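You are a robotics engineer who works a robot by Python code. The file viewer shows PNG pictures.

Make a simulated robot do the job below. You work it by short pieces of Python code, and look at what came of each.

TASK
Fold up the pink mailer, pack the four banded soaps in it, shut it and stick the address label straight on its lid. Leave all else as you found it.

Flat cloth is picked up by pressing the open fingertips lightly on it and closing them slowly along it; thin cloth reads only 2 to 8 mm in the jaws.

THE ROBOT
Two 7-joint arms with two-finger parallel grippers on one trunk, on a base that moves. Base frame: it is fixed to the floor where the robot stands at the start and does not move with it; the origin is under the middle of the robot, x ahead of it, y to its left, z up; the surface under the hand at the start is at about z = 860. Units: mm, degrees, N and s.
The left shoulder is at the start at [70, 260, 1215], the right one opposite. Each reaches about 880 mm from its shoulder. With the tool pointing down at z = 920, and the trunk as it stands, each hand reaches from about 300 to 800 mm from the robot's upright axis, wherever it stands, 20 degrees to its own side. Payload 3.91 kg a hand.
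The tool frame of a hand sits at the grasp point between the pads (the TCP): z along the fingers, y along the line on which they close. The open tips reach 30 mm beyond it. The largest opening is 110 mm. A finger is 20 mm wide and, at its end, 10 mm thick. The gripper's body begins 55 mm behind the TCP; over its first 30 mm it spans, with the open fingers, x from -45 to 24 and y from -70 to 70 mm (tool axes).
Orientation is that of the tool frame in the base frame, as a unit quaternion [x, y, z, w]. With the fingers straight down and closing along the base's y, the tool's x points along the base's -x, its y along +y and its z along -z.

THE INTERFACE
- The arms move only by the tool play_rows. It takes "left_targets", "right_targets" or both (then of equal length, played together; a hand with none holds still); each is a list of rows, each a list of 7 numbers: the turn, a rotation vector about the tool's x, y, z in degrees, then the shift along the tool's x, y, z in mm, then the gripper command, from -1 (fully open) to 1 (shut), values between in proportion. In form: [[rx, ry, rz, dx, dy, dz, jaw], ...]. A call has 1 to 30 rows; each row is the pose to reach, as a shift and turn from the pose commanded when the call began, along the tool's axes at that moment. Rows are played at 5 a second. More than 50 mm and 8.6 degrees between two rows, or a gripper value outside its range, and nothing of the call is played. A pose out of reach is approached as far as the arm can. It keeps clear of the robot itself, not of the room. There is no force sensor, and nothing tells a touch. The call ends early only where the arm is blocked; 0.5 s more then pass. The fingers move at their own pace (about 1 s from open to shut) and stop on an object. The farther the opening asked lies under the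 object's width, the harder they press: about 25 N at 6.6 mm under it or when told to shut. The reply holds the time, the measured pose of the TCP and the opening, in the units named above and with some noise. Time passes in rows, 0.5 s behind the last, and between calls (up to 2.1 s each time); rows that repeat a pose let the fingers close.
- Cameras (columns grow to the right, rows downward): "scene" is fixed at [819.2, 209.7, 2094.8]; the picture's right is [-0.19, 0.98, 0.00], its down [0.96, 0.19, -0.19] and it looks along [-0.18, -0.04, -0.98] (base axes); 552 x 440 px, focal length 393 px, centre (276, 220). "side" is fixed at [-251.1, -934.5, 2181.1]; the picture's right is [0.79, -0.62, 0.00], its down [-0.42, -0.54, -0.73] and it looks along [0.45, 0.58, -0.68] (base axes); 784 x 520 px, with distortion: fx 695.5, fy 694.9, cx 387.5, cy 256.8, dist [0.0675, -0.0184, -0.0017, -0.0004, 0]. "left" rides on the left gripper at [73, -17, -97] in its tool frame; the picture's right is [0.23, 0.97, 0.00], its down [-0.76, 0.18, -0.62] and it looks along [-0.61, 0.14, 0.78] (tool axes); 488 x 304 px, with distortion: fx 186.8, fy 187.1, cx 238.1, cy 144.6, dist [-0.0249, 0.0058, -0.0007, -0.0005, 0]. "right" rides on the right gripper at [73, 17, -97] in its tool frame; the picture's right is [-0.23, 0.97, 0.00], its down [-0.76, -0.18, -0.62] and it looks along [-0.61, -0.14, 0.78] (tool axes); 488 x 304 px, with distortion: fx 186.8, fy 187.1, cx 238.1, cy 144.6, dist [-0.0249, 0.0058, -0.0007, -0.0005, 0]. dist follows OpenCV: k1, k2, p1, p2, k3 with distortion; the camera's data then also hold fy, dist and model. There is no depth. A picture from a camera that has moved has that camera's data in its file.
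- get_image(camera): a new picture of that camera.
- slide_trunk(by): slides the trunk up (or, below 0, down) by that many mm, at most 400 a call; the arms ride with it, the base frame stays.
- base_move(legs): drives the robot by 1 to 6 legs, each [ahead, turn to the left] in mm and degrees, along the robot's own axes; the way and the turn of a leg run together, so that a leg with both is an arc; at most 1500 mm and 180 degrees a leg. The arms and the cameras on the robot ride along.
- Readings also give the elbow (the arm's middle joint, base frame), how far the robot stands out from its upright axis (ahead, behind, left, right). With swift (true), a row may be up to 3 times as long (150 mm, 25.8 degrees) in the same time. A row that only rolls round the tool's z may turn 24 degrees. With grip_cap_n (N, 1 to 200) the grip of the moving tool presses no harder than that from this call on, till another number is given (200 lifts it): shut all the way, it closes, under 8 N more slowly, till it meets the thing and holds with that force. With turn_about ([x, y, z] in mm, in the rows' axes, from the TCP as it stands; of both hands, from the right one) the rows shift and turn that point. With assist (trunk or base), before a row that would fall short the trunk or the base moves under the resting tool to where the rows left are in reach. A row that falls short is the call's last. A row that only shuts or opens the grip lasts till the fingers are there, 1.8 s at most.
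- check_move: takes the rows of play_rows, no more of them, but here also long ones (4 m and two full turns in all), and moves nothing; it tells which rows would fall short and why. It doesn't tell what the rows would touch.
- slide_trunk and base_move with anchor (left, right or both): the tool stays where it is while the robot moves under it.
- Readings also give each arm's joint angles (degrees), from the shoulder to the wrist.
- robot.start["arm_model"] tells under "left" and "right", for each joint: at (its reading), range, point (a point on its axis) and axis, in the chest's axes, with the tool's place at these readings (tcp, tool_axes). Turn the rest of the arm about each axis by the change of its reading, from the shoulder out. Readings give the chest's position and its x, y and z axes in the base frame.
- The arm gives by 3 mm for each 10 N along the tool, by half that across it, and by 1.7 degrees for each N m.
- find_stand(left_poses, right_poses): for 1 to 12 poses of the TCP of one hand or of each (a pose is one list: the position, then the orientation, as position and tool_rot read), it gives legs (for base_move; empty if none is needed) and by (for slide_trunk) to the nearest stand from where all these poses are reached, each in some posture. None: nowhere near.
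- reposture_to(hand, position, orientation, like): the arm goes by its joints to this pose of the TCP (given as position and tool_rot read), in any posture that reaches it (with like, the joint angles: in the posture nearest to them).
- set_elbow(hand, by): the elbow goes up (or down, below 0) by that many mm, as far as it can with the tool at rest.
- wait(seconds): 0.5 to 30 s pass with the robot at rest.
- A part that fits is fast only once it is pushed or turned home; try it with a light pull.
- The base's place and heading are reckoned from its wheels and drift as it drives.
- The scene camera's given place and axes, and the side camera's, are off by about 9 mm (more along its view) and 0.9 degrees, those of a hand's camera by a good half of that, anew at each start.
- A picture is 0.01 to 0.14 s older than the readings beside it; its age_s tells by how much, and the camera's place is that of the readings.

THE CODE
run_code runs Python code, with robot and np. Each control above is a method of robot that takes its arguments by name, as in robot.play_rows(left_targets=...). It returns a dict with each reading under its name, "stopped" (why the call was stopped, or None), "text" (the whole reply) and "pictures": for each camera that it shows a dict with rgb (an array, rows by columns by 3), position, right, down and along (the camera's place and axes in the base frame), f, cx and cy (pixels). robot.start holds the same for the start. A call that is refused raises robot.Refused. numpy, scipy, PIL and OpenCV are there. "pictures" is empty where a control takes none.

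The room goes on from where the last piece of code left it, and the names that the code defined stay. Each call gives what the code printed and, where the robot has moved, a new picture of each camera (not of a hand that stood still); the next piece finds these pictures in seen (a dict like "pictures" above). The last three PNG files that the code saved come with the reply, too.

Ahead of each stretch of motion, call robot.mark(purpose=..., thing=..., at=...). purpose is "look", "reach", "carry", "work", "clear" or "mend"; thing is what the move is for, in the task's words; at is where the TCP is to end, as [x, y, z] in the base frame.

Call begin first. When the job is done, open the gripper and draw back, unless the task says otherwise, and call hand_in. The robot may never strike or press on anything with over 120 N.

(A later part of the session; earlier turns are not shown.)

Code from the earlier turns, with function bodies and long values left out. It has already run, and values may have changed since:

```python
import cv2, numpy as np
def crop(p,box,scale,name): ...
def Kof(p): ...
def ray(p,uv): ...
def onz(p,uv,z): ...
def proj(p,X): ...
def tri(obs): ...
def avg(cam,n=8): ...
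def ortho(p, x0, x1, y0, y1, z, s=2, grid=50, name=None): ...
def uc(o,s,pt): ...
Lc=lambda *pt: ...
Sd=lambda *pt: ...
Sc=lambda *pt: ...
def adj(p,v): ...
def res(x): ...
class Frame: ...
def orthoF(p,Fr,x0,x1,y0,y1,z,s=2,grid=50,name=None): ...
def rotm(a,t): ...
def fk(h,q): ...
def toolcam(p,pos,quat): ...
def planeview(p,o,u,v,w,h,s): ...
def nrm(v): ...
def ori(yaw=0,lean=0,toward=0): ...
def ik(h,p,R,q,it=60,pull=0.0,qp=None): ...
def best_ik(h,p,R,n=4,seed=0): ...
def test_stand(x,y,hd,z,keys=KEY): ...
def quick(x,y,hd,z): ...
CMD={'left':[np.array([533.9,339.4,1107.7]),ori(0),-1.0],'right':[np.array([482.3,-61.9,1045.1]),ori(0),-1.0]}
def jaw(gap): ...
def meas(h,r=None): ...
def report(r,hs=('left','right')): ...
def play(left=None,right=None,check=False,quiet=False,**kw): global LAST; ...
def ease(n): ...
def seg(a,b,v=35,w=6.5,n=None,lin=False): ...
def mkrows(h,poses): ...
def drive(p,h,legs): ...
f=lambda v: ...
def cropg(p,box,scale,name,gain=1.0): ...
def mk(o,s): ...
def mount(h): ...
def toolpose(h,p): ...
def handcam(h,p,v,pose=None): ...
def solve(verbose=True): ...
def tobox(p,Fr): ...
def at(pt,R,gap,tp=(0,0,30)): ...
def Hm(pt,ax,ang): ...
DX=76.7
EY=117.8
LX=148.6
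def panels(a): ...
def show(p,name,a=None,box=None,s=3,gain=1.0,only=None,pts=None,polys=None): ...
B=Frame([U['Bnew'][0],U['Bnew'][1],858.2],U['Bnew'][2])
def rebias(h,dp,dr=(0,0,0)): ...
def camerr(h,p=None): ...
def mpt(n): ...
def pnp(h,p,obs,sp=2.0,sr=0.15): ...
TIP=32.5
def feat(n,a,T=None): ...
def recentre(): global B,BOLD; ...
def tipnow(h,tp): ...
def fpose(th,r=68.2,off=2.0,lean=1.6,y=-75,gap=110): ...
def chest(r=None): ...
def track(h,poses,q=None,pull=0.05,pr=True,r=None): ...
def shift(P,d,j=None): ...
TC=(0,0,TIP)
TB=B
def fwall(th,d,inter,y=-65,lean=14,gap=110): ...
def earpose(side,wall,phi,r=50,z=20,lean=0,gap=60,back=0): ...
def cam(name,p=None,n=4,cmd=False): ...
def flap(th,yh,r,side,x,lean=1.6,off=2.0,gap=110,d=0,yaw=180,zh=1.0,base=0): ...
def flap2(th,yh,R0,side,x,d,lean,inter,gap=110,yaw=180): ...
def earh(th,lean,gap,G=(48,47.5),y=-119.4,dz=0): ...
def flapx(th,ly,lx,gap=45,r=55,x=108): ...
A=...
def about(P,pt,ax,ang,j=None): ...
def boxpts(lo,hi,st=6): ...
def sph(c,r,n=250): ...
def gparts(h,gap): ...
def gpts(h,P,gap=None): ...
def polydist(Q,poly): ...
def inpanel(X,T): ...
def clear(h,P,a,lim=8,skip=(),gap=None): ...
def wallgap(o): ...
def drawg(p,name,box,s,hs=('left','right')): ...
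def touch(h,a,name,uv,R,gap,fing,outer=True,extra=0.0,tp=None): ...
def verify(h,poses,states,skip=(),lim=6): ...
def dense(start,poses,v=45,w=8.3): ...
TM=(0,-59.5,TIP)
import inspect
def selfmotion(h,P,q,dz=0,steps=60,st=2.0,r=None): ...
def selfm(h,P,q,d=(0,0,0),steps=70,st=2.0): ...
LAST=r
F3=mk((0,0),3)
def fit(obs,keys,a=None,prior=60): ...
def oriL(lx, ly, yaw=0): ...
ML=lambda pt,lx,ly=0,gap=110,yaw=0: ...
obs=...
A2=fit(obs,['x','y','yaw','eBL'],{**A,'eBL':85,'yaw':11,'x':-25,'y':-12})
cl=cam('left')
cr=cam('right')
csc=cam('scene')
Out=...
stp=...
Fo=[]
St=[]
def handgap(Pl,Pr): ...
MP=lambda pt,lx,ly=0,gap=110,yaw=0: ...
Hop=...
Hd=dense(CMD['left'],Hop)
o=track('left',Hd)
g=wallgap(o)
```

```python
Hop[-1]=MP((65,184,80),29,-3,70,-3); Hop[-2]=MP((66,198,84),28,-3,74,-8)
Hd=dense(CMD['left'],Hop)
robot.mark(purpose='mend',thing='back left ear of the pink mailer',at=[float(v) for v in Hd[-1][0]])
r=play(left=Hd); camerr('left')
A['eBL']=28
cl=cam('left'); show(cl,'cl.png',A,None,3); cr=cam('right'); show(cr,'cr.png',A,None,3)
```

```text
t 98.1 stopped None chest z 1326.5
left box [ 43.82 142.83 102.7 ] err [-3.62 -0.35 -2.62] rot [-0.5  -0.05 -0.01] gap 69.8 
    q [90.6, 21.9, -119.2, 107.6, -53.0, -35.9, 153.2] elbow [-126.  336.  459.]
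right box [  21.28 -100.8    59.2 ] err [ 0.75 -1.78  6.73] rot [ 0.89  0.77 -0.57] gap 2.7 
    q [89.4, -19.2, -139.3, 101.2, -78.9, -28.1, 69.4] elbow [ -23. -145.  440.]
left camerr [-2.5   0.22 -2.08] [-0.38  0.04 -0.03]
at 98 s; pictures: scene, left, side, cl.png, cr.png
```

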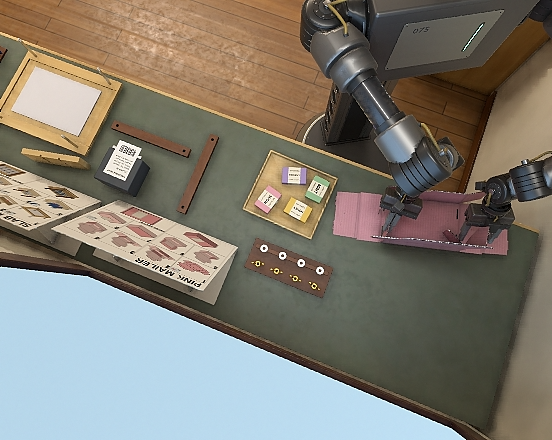

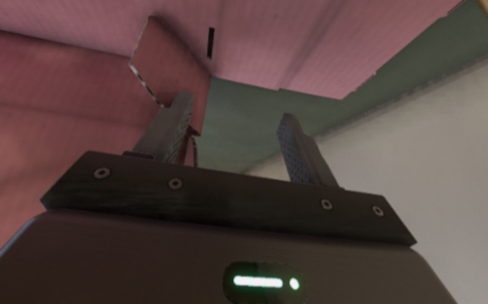

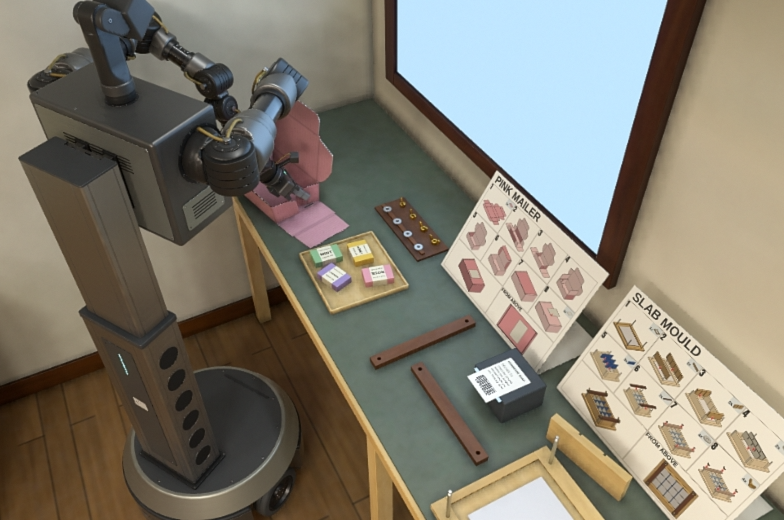

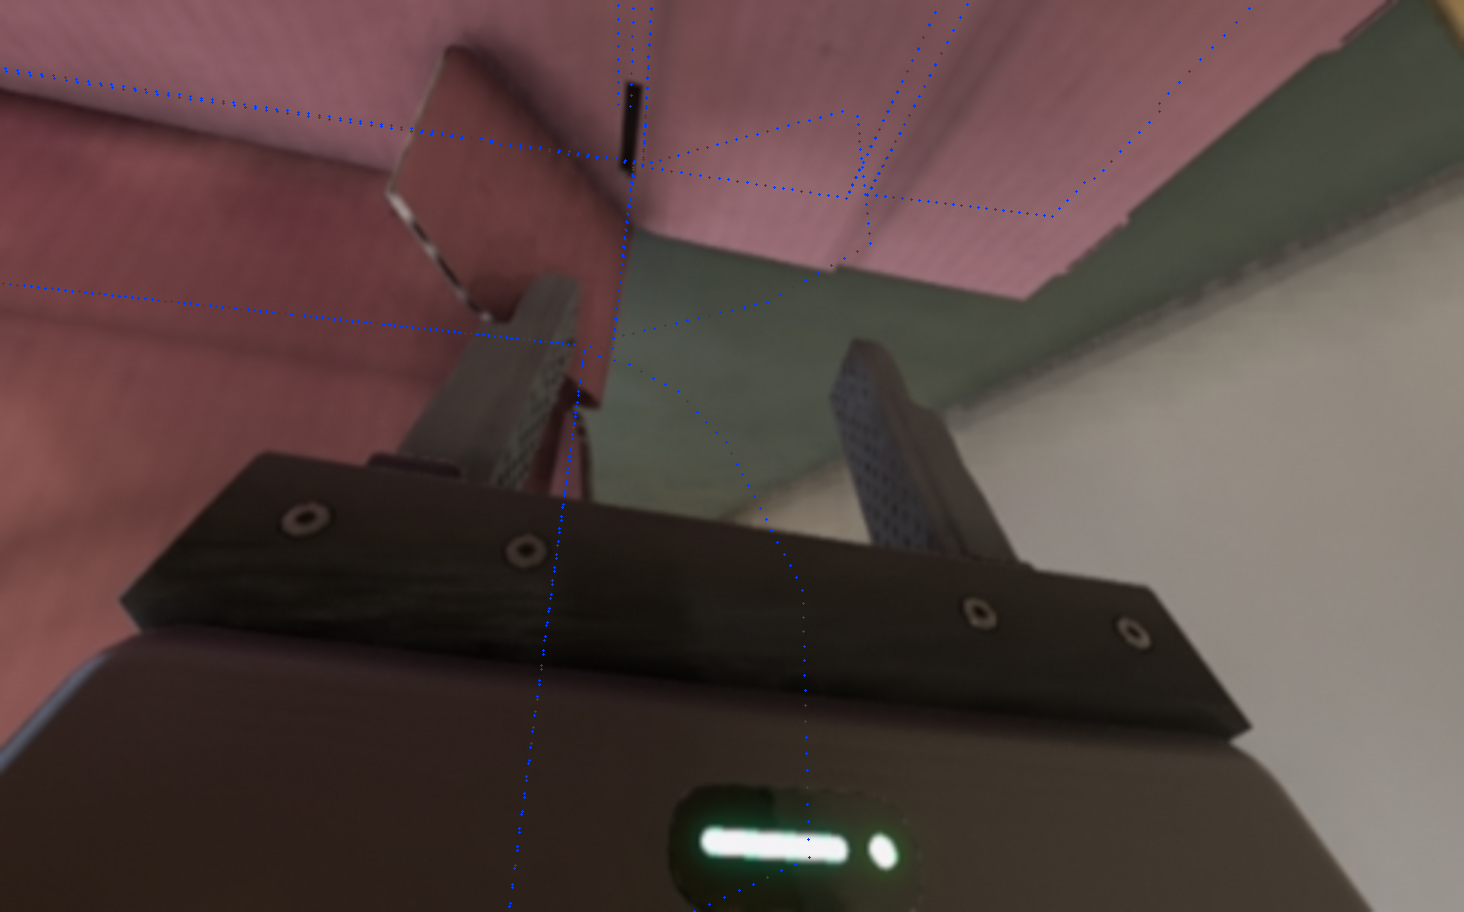

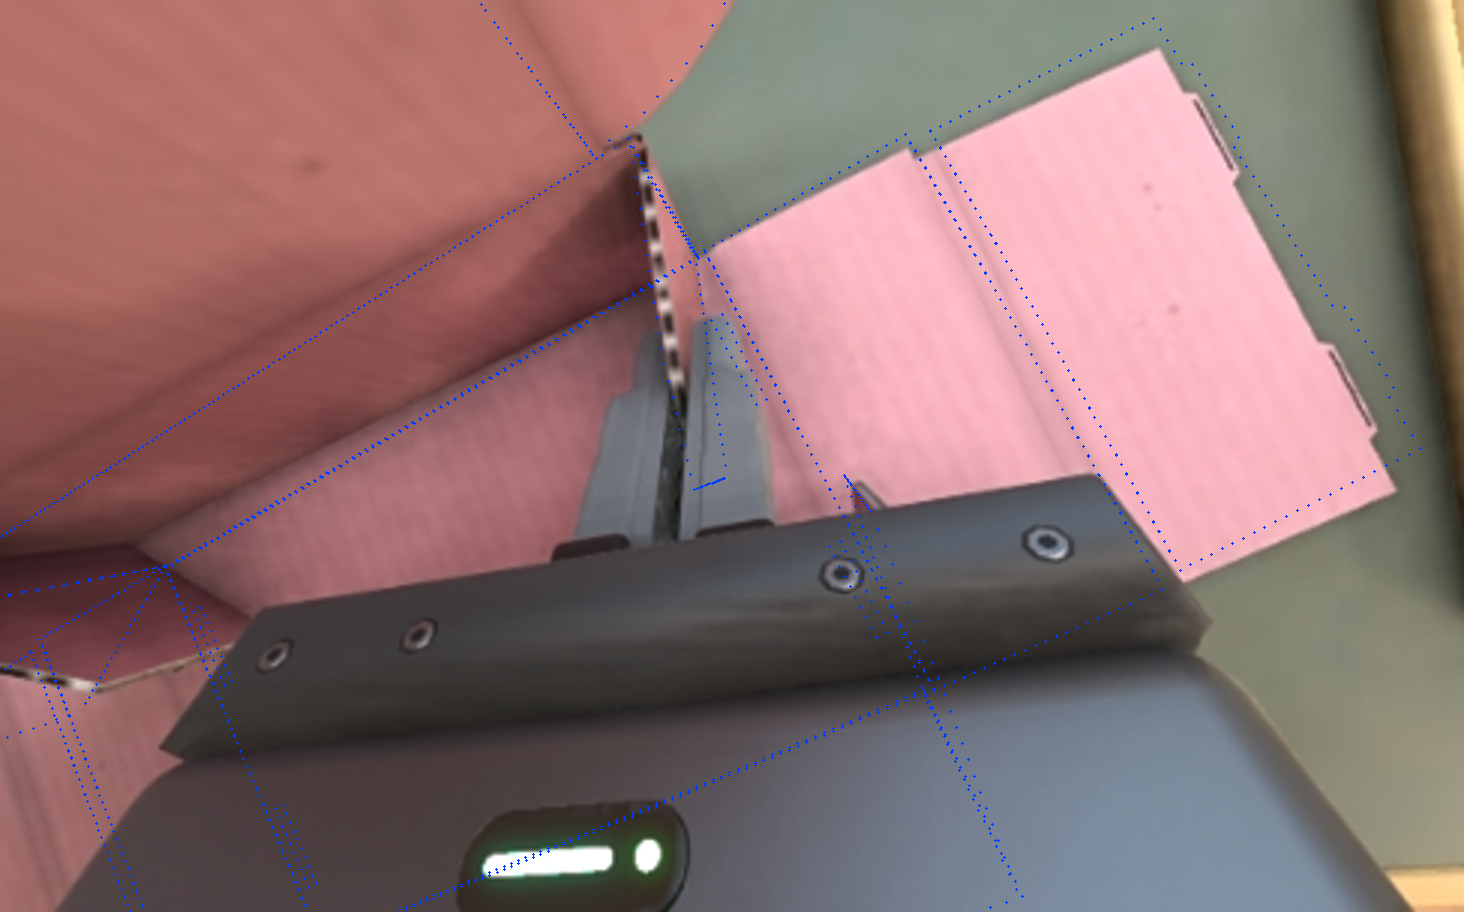

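```python
src=inspect.getsource(panels).replace("T['base'][:2,3]=a['x'],a['y']","T['base'][:2,3]=a['x'],a['y']; rl=a.get('roll',0); T['base']=T['base']@Hm([0,-SY if rl>0 else SY,0],[1,0,0],rl)@Hm([DX if a.get('pitch',0)>0 else -DX,0,0],[0,1,0],a.get('pitch',0))")
exec(src); PANSRC=src
obs=[(cl,{('eBL',129.4,190):F3(391,192),('eBL',81,188):F3(452,48),('iL',70.8,267.8):F3(1025,299),('oL',77.3,191.8):F3(834,272),('base',56,114.2):F3(628,170),('base',25,114.2):F3(634,85),('eBL',145,EY):F3(598,405)}),
     (cr,{('iR',70.8,-267.8):F3(1159,48),('iR',-70.8,-267.8):F3(1396,490),('oR',77.3,-191.8):F3(909,148),('eBL',142,163):F3(92,688),('back',78,EY):F3(135,545)})]
A2=fit(obs,['x','y','yaw','eBL','roll','oR','oL','back'],{**A,'eBL':120,'roll':5,'oR':5},prior=[60]*5+[5,2,2])
csc=cam('scene')
show(cl,'cl.png',A2,None,3); show(cr,'cr.png',A2,None,3); show(csc,'csc.png',A2,(300,150,552,320),6); print(clear('left',CMD['left'],A2,12))
```

```text
{'x': 9.4, 'y': 6.6, 'yaw': -3.7, 'eBL': 143.2, 'roll': 1.9, 'oR': 2.0, 'oL': 2.1, 'back': 101.5} res [ -5.8 -17.5  -2.1   2.1  -2.8   0.9  -1.7  -1.5   0.4   0.1   1.7  -1.9   3.9 -14.1   0.2  -1.3  -1.1   0.8  -1.5  -0.7 -22.2 -13.8  -2.6  -4.6]
['motor/lid:3', 'motor/dL:1', 'f-/back:8', 'f-/lid:7', 'f-/eBL:4', 'f-/dL:8']
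at 98 s; pictures: cl.png, cr.png, csc.png
```

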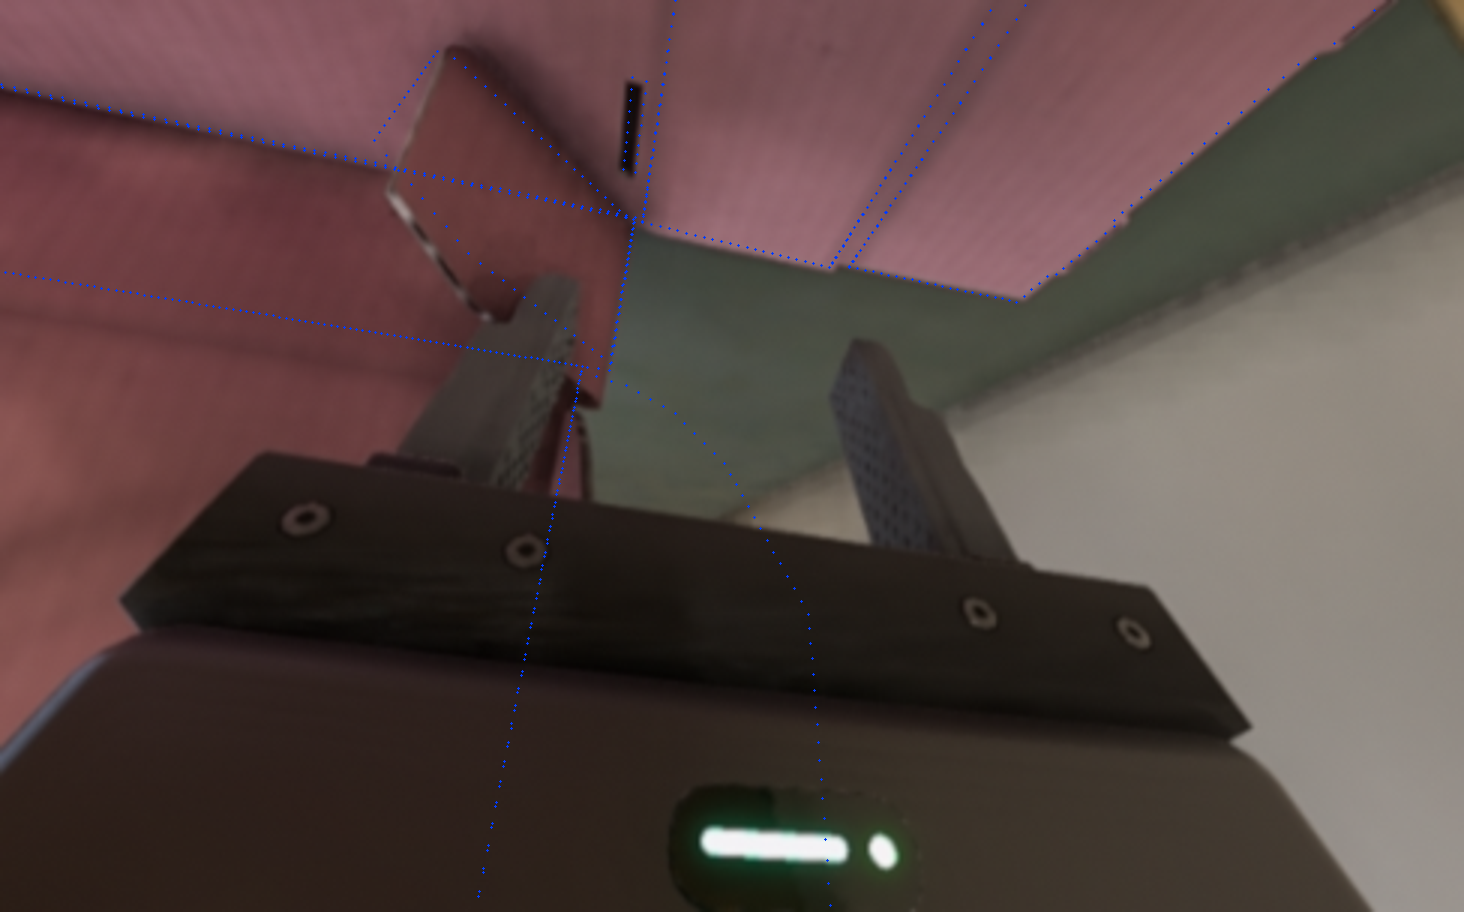

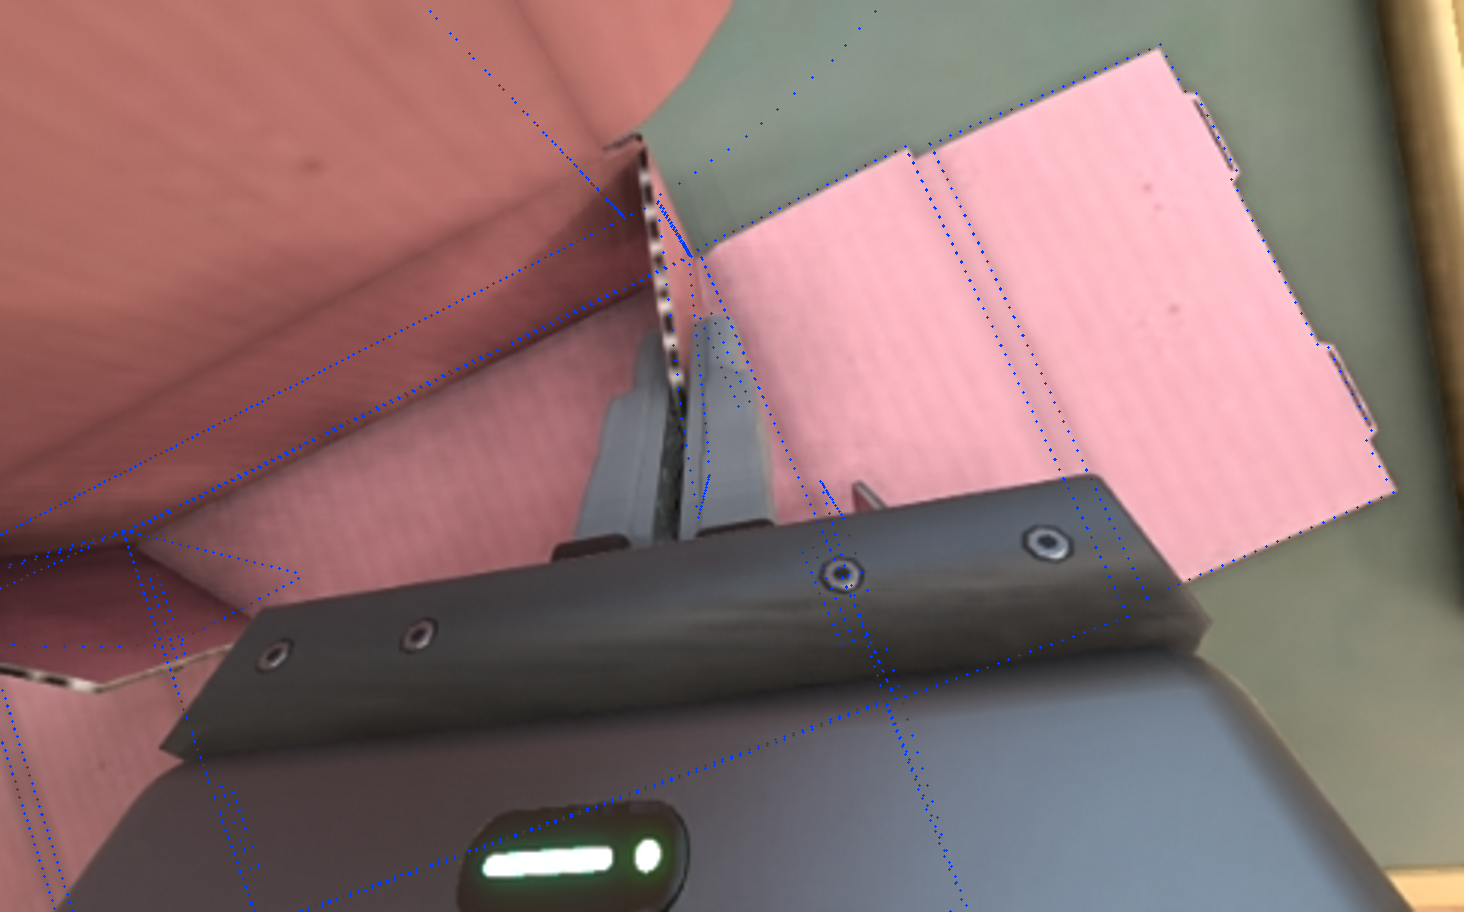

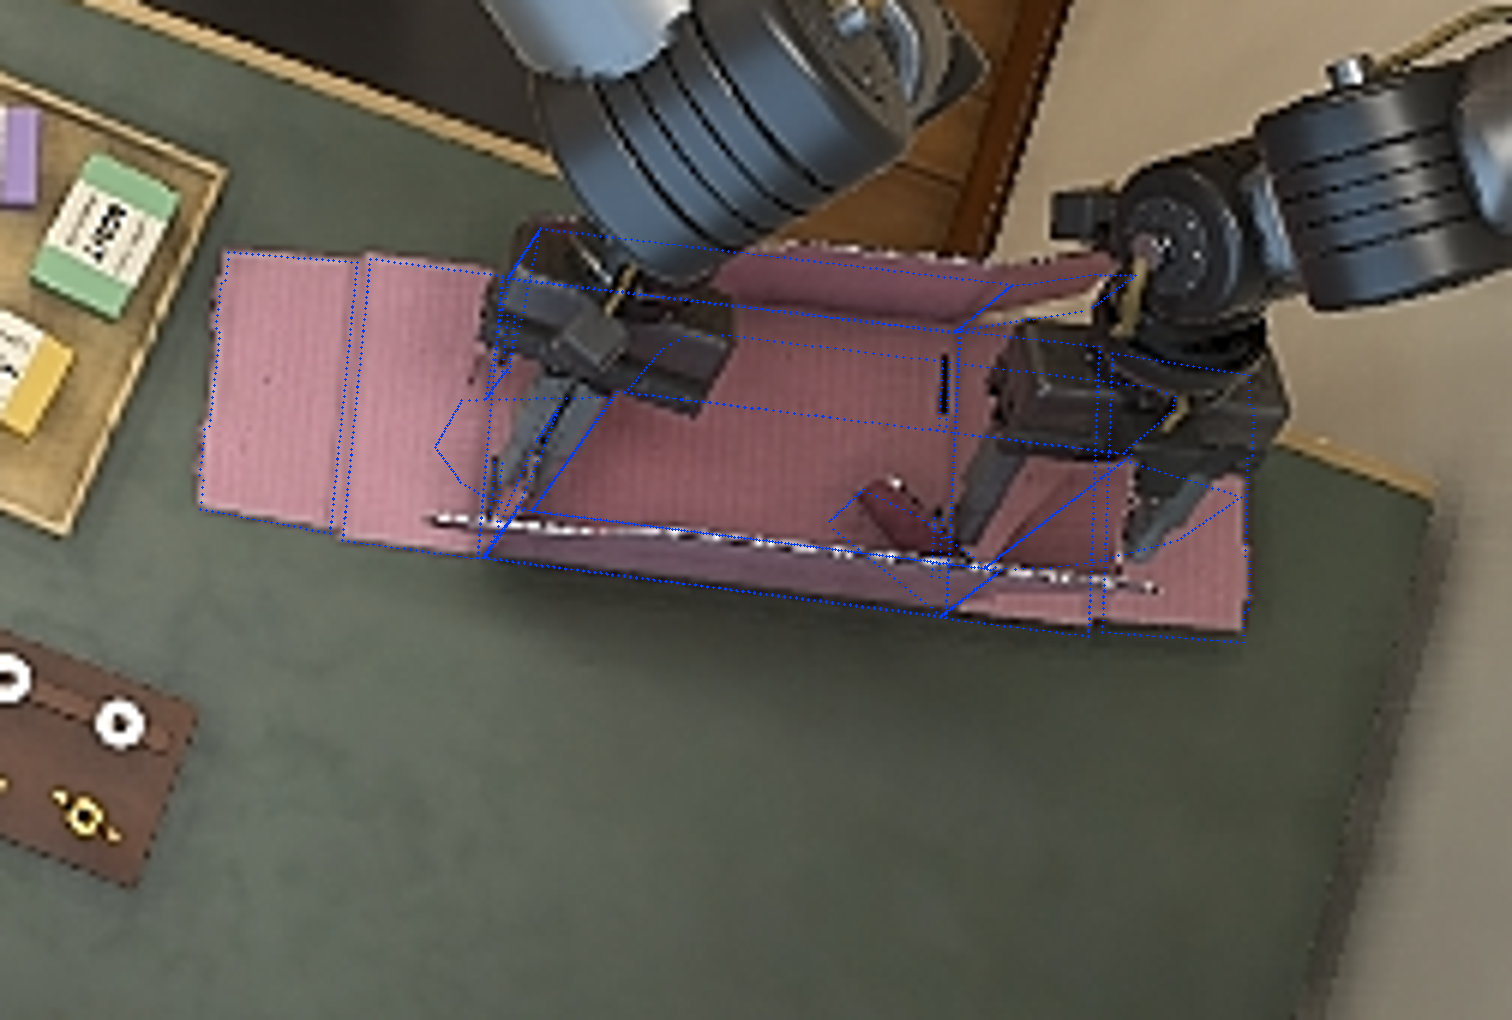

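```python
S6=mk((300,150),6)
obs=[(cl,{('eBL',129.4,190):F3(391,192),('eBL',81,188):F3(452,48),('iL',70.8,267.8):F3(1025,299),('oL',77.3,191.8):F3(834,272),('base',56,114.2):F3(628,170),('base',25,114.2):F3(634,85),('eBL',145,EY):F3(598,405)}),
     (cr,{('iR',70.8,-267.8):F3(1159,48),('iR',-70.8,-267.8):F3(1396,490),('oR',77.3,-191.8):F3(909,148),('eBL',129.4,190):F3(92,688),('back',78,EY):F3(135,545),('back',LX,-EY):F3(640,135)}),
     (csc,{('dR',268.5,-171.5):S6(432,518)})]
A2=fit(obs,['x','y','yaw','eBL','roll','oR','oL','back','lid'],{**A,'eBL':120,'roll':5,'oR':5},prior=[60]*5+[5,2,2,10])
A2['dL']=90
csd=cam('side')
show(cl,'cl.png',A2,None,3); show(csd,'csd.png',A2,(200,60,380,260),6); show(csc,'csc.png',A2,(400,170,540,280),10); print(clear('left',CMD['left'],A2,12))
```

```text
{'x': 6.9, 'y': 5.6, 'yaw': -3.4, 'eBL': 131.8, 'roll': 2.9, 'oR': 2.6, 'oL': 0.4, 'back': 88.5, 'lid': -6.6} res [-1.3 -1.8  1.3 -0.9 -0.6  0.6 -0.9 -1.2 -0.8  0.5  0.1 -2.4 -0.  -2.4  0.6  0.2 -0.2  0.9 -0.3  0.5 -0.6 -1.5 -6.  -1.8 -0.9 -2.   1.7  0.1]
['body/dL:1', 'motor/dL:4', 'f-/eBL:0', 'f-/dL:4', 'c-/dL:7']
at 98 s; pictures: cl.png, csd.png, csc.png
```

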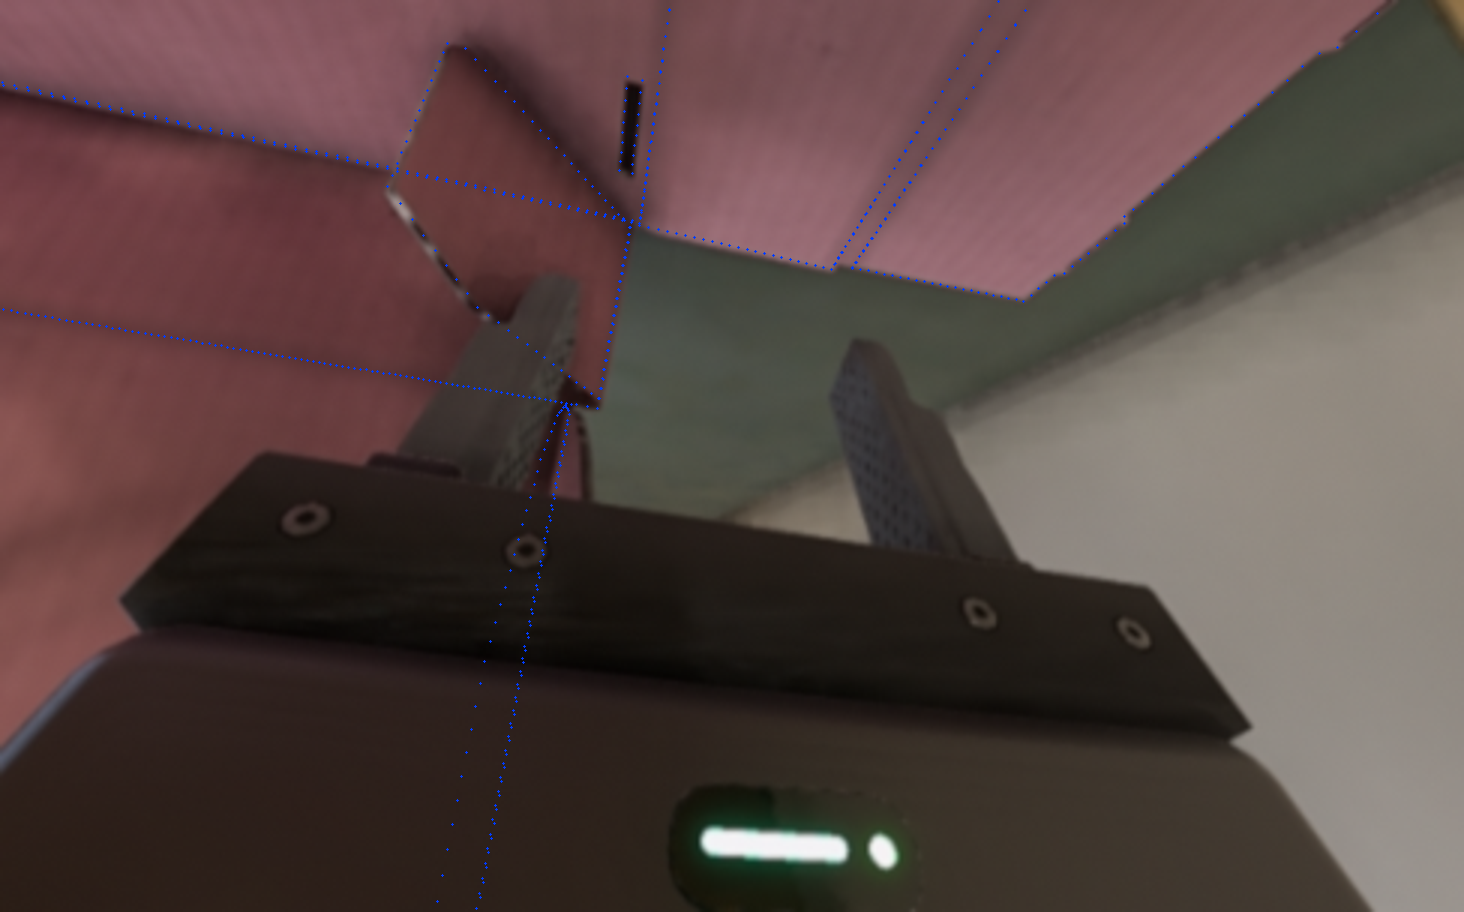

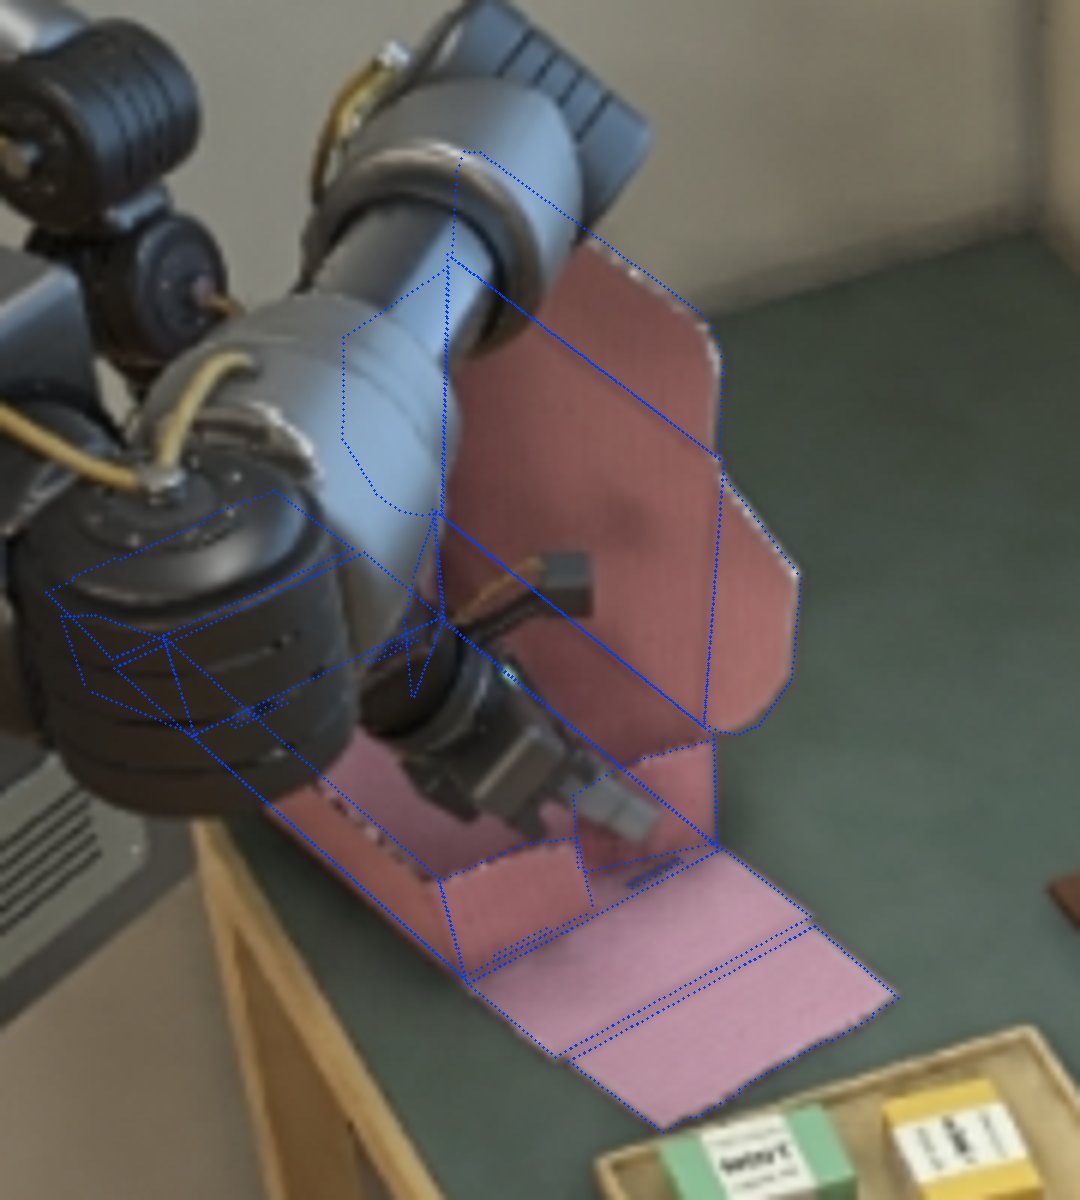

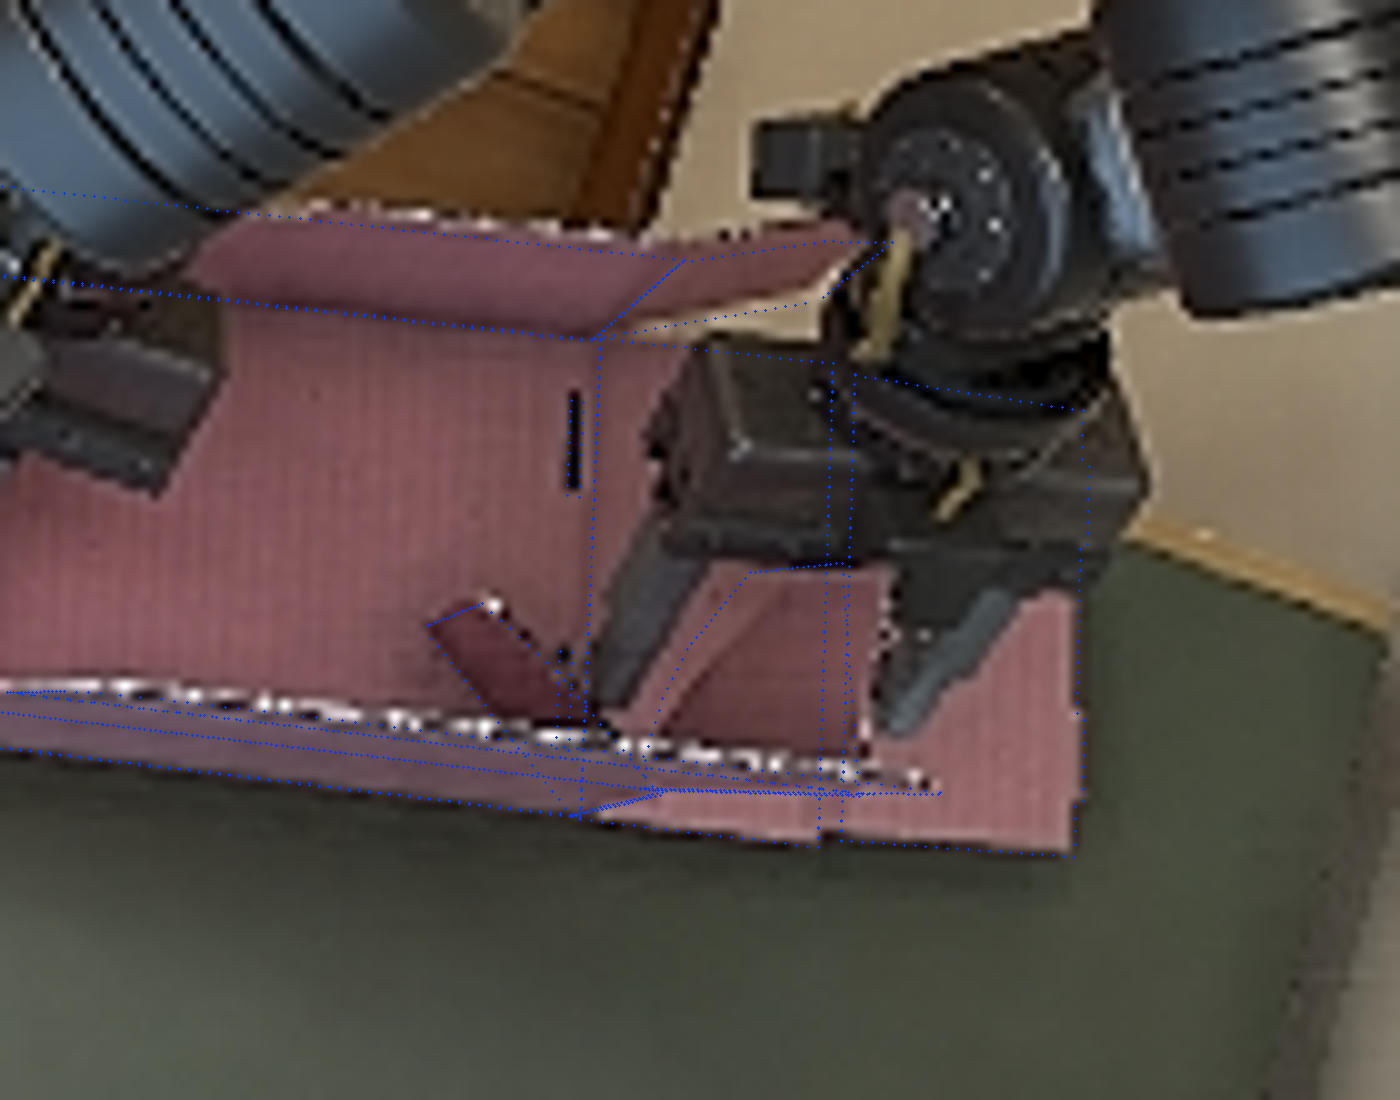

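```python
P0=tuple(CMD['left'])
Ex=[shift(P0,(0,0,1),-1),shift(P0,(0,0,3),-1),shift(P0,(0,0,6),-1),shift(P0,(-5,0,9),-1),shift(P0,(-18,0,10),-1),shift(P0,(-30,0,8),-1)]
o=track('left',Ex); g=wallgap(o); print(g,[round(TB.l(B.w(x[2][3]))[1]) for x in o])
if min(g)>3:
    robot.mark(purpose='mend',thing='back left ear of the pink mailer',at=[float(v) for v in Ex[-1][0]])
    r=play(left=Ex); camerr('left')
    A3={**A2,'eBL':68,'roll':0,'oR':0,'oL':0,'dL':35,'lid':0,'back':89.3}
    cl=cam('left'); show(cl,'cl.png',A3,None,3); cr=cam('right'); show(cr,'cr.png',A3,None,3); csc=cam('scene'); show(csc,'csc.png',A3,(300,150,552,320),6)
```

```text
left maxerr 0.0 min margin [81. 45. 31. 30. 19. 74. 16.] end q [  85.   26. -109.  114.  -65.  -41.  156.] elbow [-140.  356.  429.] max elbow y 356
[17, 197, 218] [276, 279, 281, 283, 286, 288]
t 100.1 stopped None chest z 1326.6
left box [ 15.42 141.9  112.3 ] err [-2.02 -1.28 -1.02] rot [-0.5  -0.02 -0.02] gap 109.9 
    q [91.3, 22.8, -118.9, 114.3, -57.2, -38.7, 159.3] elbow [-128.  344.  460.]
right box [ 20.4  -98.88  58.6 ] err [-0.14  0.13  6.13] rot [0.38 0.76 0.1 ] gap 2.2 
    q [89.3, -19.6, -139.4, 100.9, -79.0, -27.9, 68.9] elbow [ -23. -140.  443.]
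left camerr [-2.   -2.37 -0.93] [-0.51 -0.    0.1 ]
at 100 s; pictures: scene, left, side, cl.png, cr.png, csc.png
```

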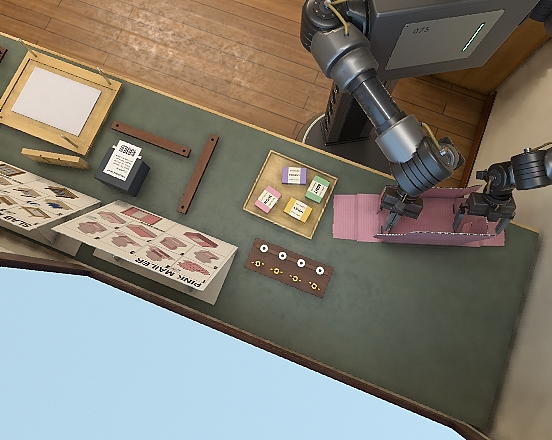

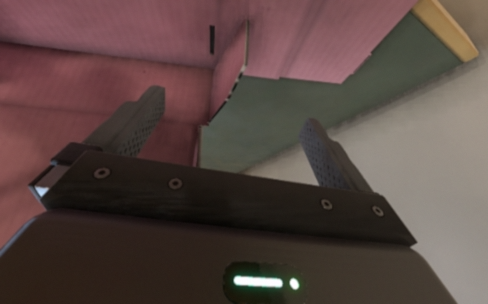

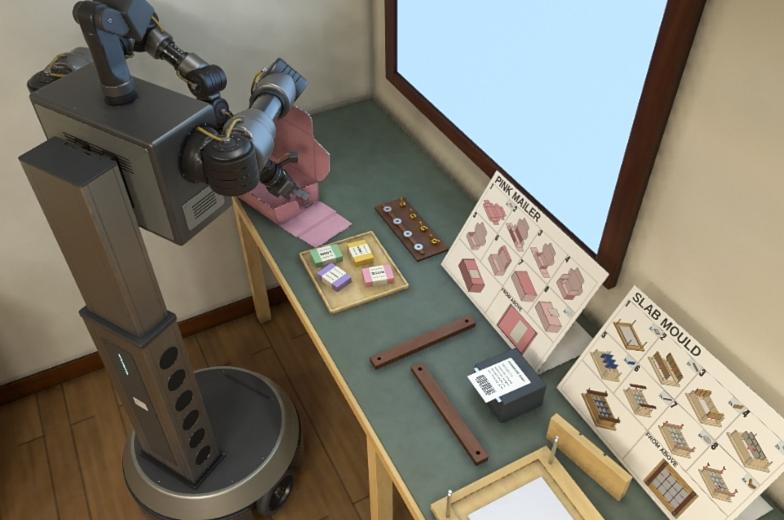

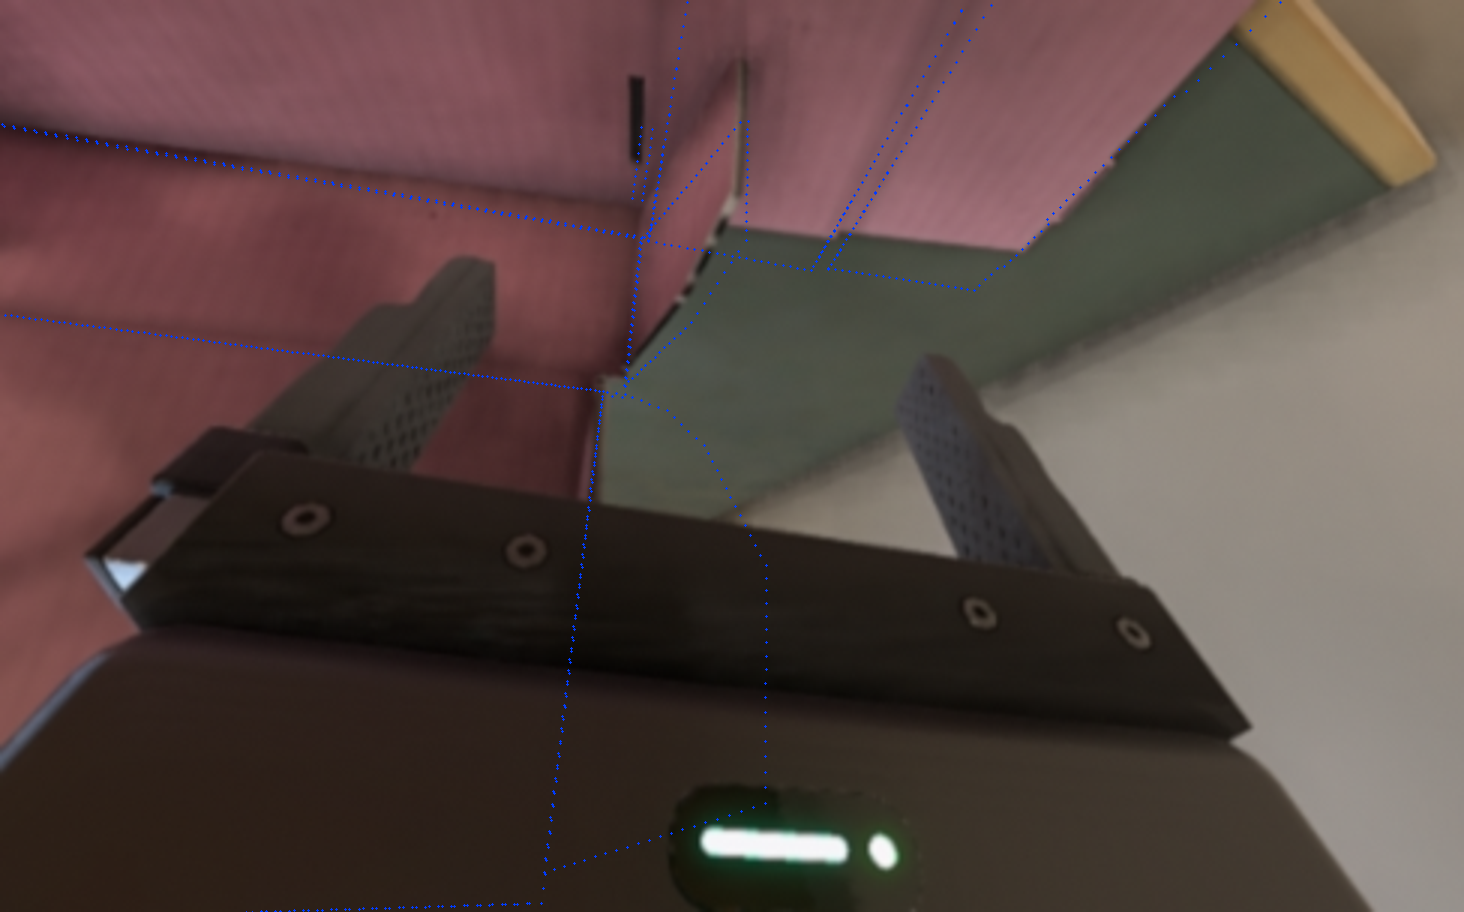

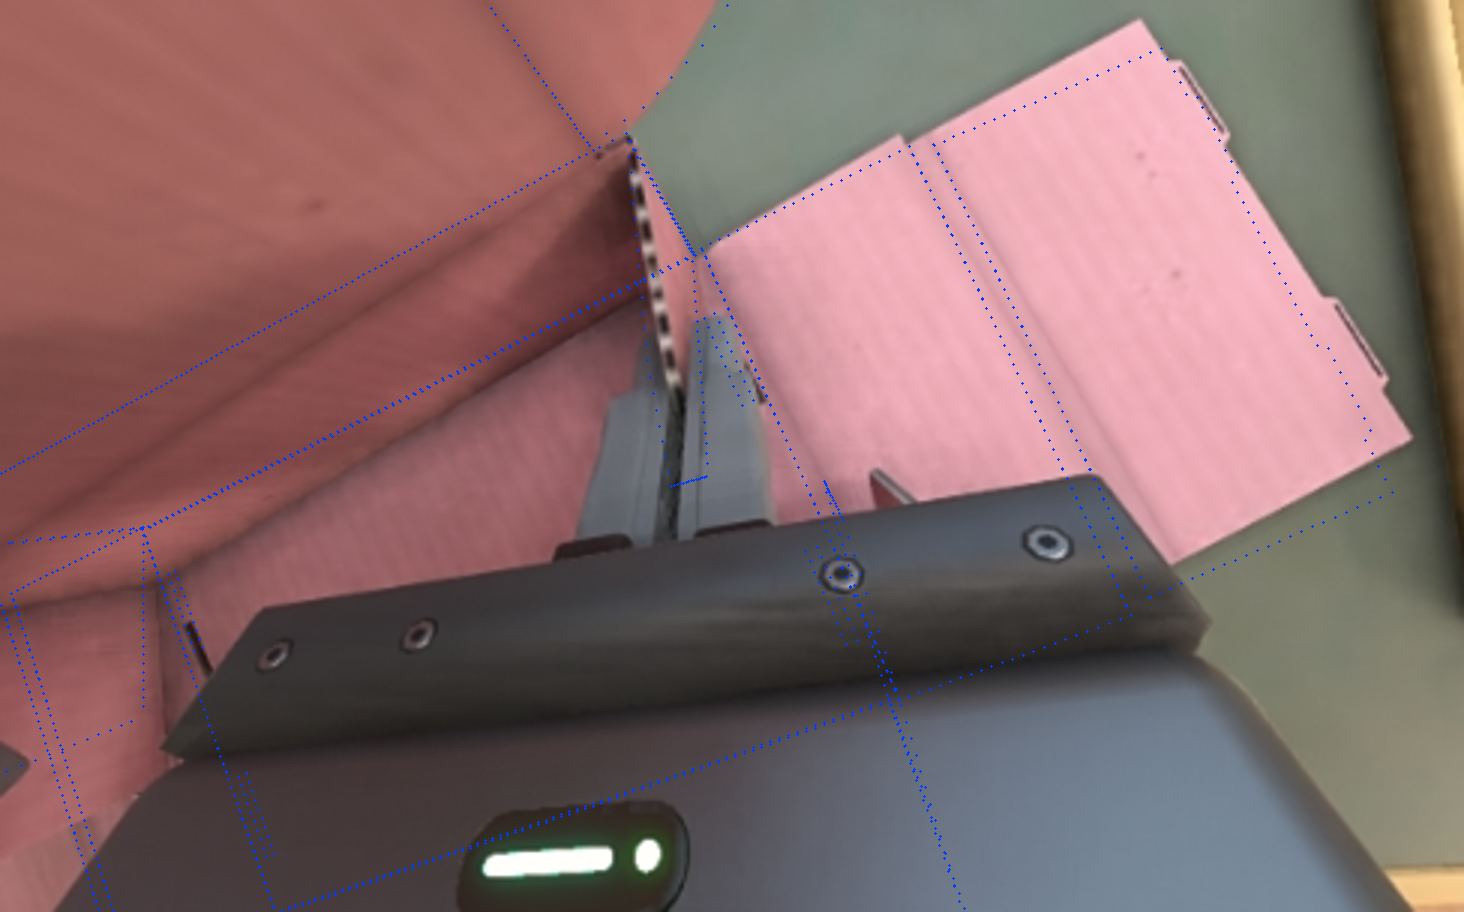

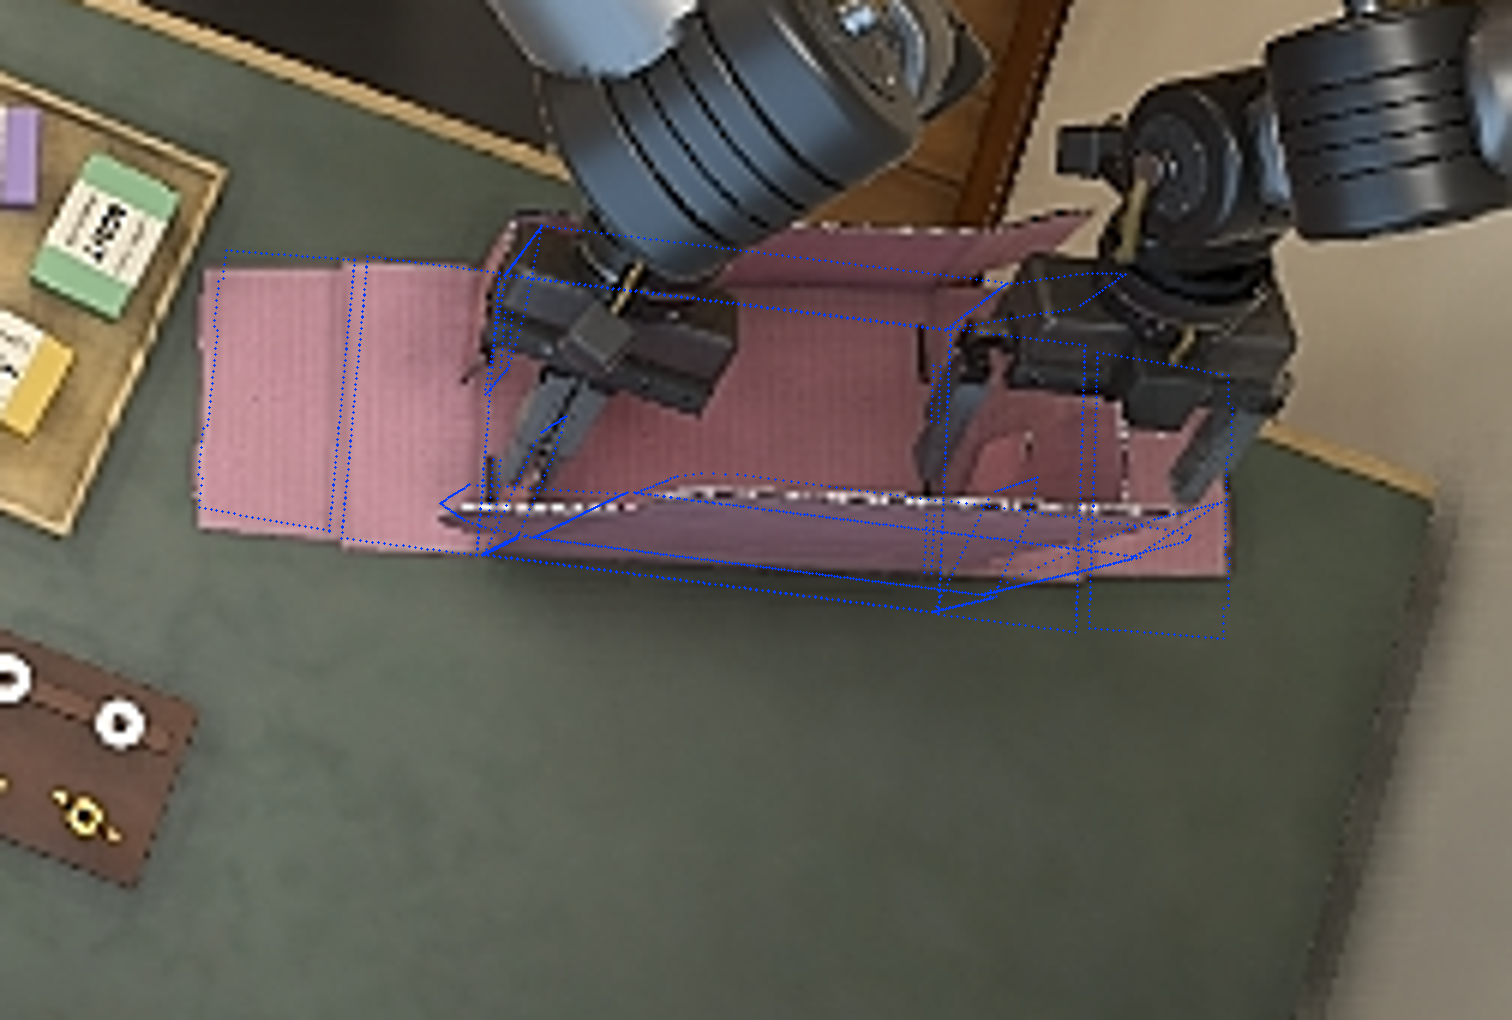

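```python
obs=[(cl,{('eBL',129.4,190):F3(735,203),('eBL',81,188):F3(741,62),('iL',70.8,267.8):F3(1020,252),('base',56,114.2):F3(637,160),('base',25,114.2):F3(637,77),('eBL',145,EY):F3(622,374)}),
     (cr,{('iR',70.8,-267.8):F3(1140,19),('iR',-70.8,-267.8):F3(1413,437),('oR',77.3,-191.8):F3(900,134),('base',56,114.2):F3(189,623),('back',LX,-EY):F3(631,139),('eFR',-129.4,-190):F3(876,470)})]
A2=fit(obs,['x','y','yaw','eBL','back','eFR'],{**A,'eBL':68},prior=[60]*4+[2,10])
A.update(A2); A['eBR']+=A['yaw']; A['dL']=40; recentre()
print(TB.l(B.w([0,0,0])), B.ang-TB.ang, A)
print(clear('left',CMD['left'],{**A,'dL':86},12))
MC=lambda pt,lx,ly=0,gap=110,yaw=0: at(pt,oriL(lx,ly,yaw),gap,TC)
for x,lx in((28,15),(28,18),(28,21),(22,15),(22,18),(34,20)):
    P=MC((x,EY+0.5,2.5+1+10*np.sin(np.radians(lx))),lx,0,2.5); print(x,lx,clear('left',P,{**A,'eBL':90},16,skip=('eBL','base','oL')))
print(np.round(B.l(CMD['left'][0]+CMD['left'][1]@TC)))
```

```text
{'x': -0.8, 'y': 0.2, 'yaw': 0.8, 'eBL': 68.3, 'back': 88.5, 'eFR': 80.4} res [ 2.1 -4.5 -0.2  0.4 -2.6 -0.9 -0.4  1.3  0.2  0.8  1.3 -3.2  0.8 -2.2 -1.1 -0.4 -0.4 -1.8  0.  -4.5 -3.3 -5.   2.5  8. ]
[-94.2  -11.44   0.  ] 17.940596158157014 {'front': 83.49377584637035, 'back': 88.49409753739378, 'lid': 0, 'tuck': 0, 'eFR': 80.3997797801701, 'eFL': -17, 'eBR': 109.9290446193475, 'eBL': 68.34858288873266, 'dR': 0, 'dL': 40, 'oR': 0, 'oL': 0, 'iR': 0, 'iL': 0, 'x': 0, 'y': 0, 'yaw': 0}
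['body/dL:7', 'motor/dL:0']
28 15 ['motor/dL:3']
28 18 ['motor/dL:7']
28 21 ['motor/dL:12']
22 15 ['motor/dL:8']
22 18 ['motor/dL:13']
34 20 ['motor/dL:5']
[ 36. 144.  85.]
at 100 s; pictures: none, as the robot has not moved
```

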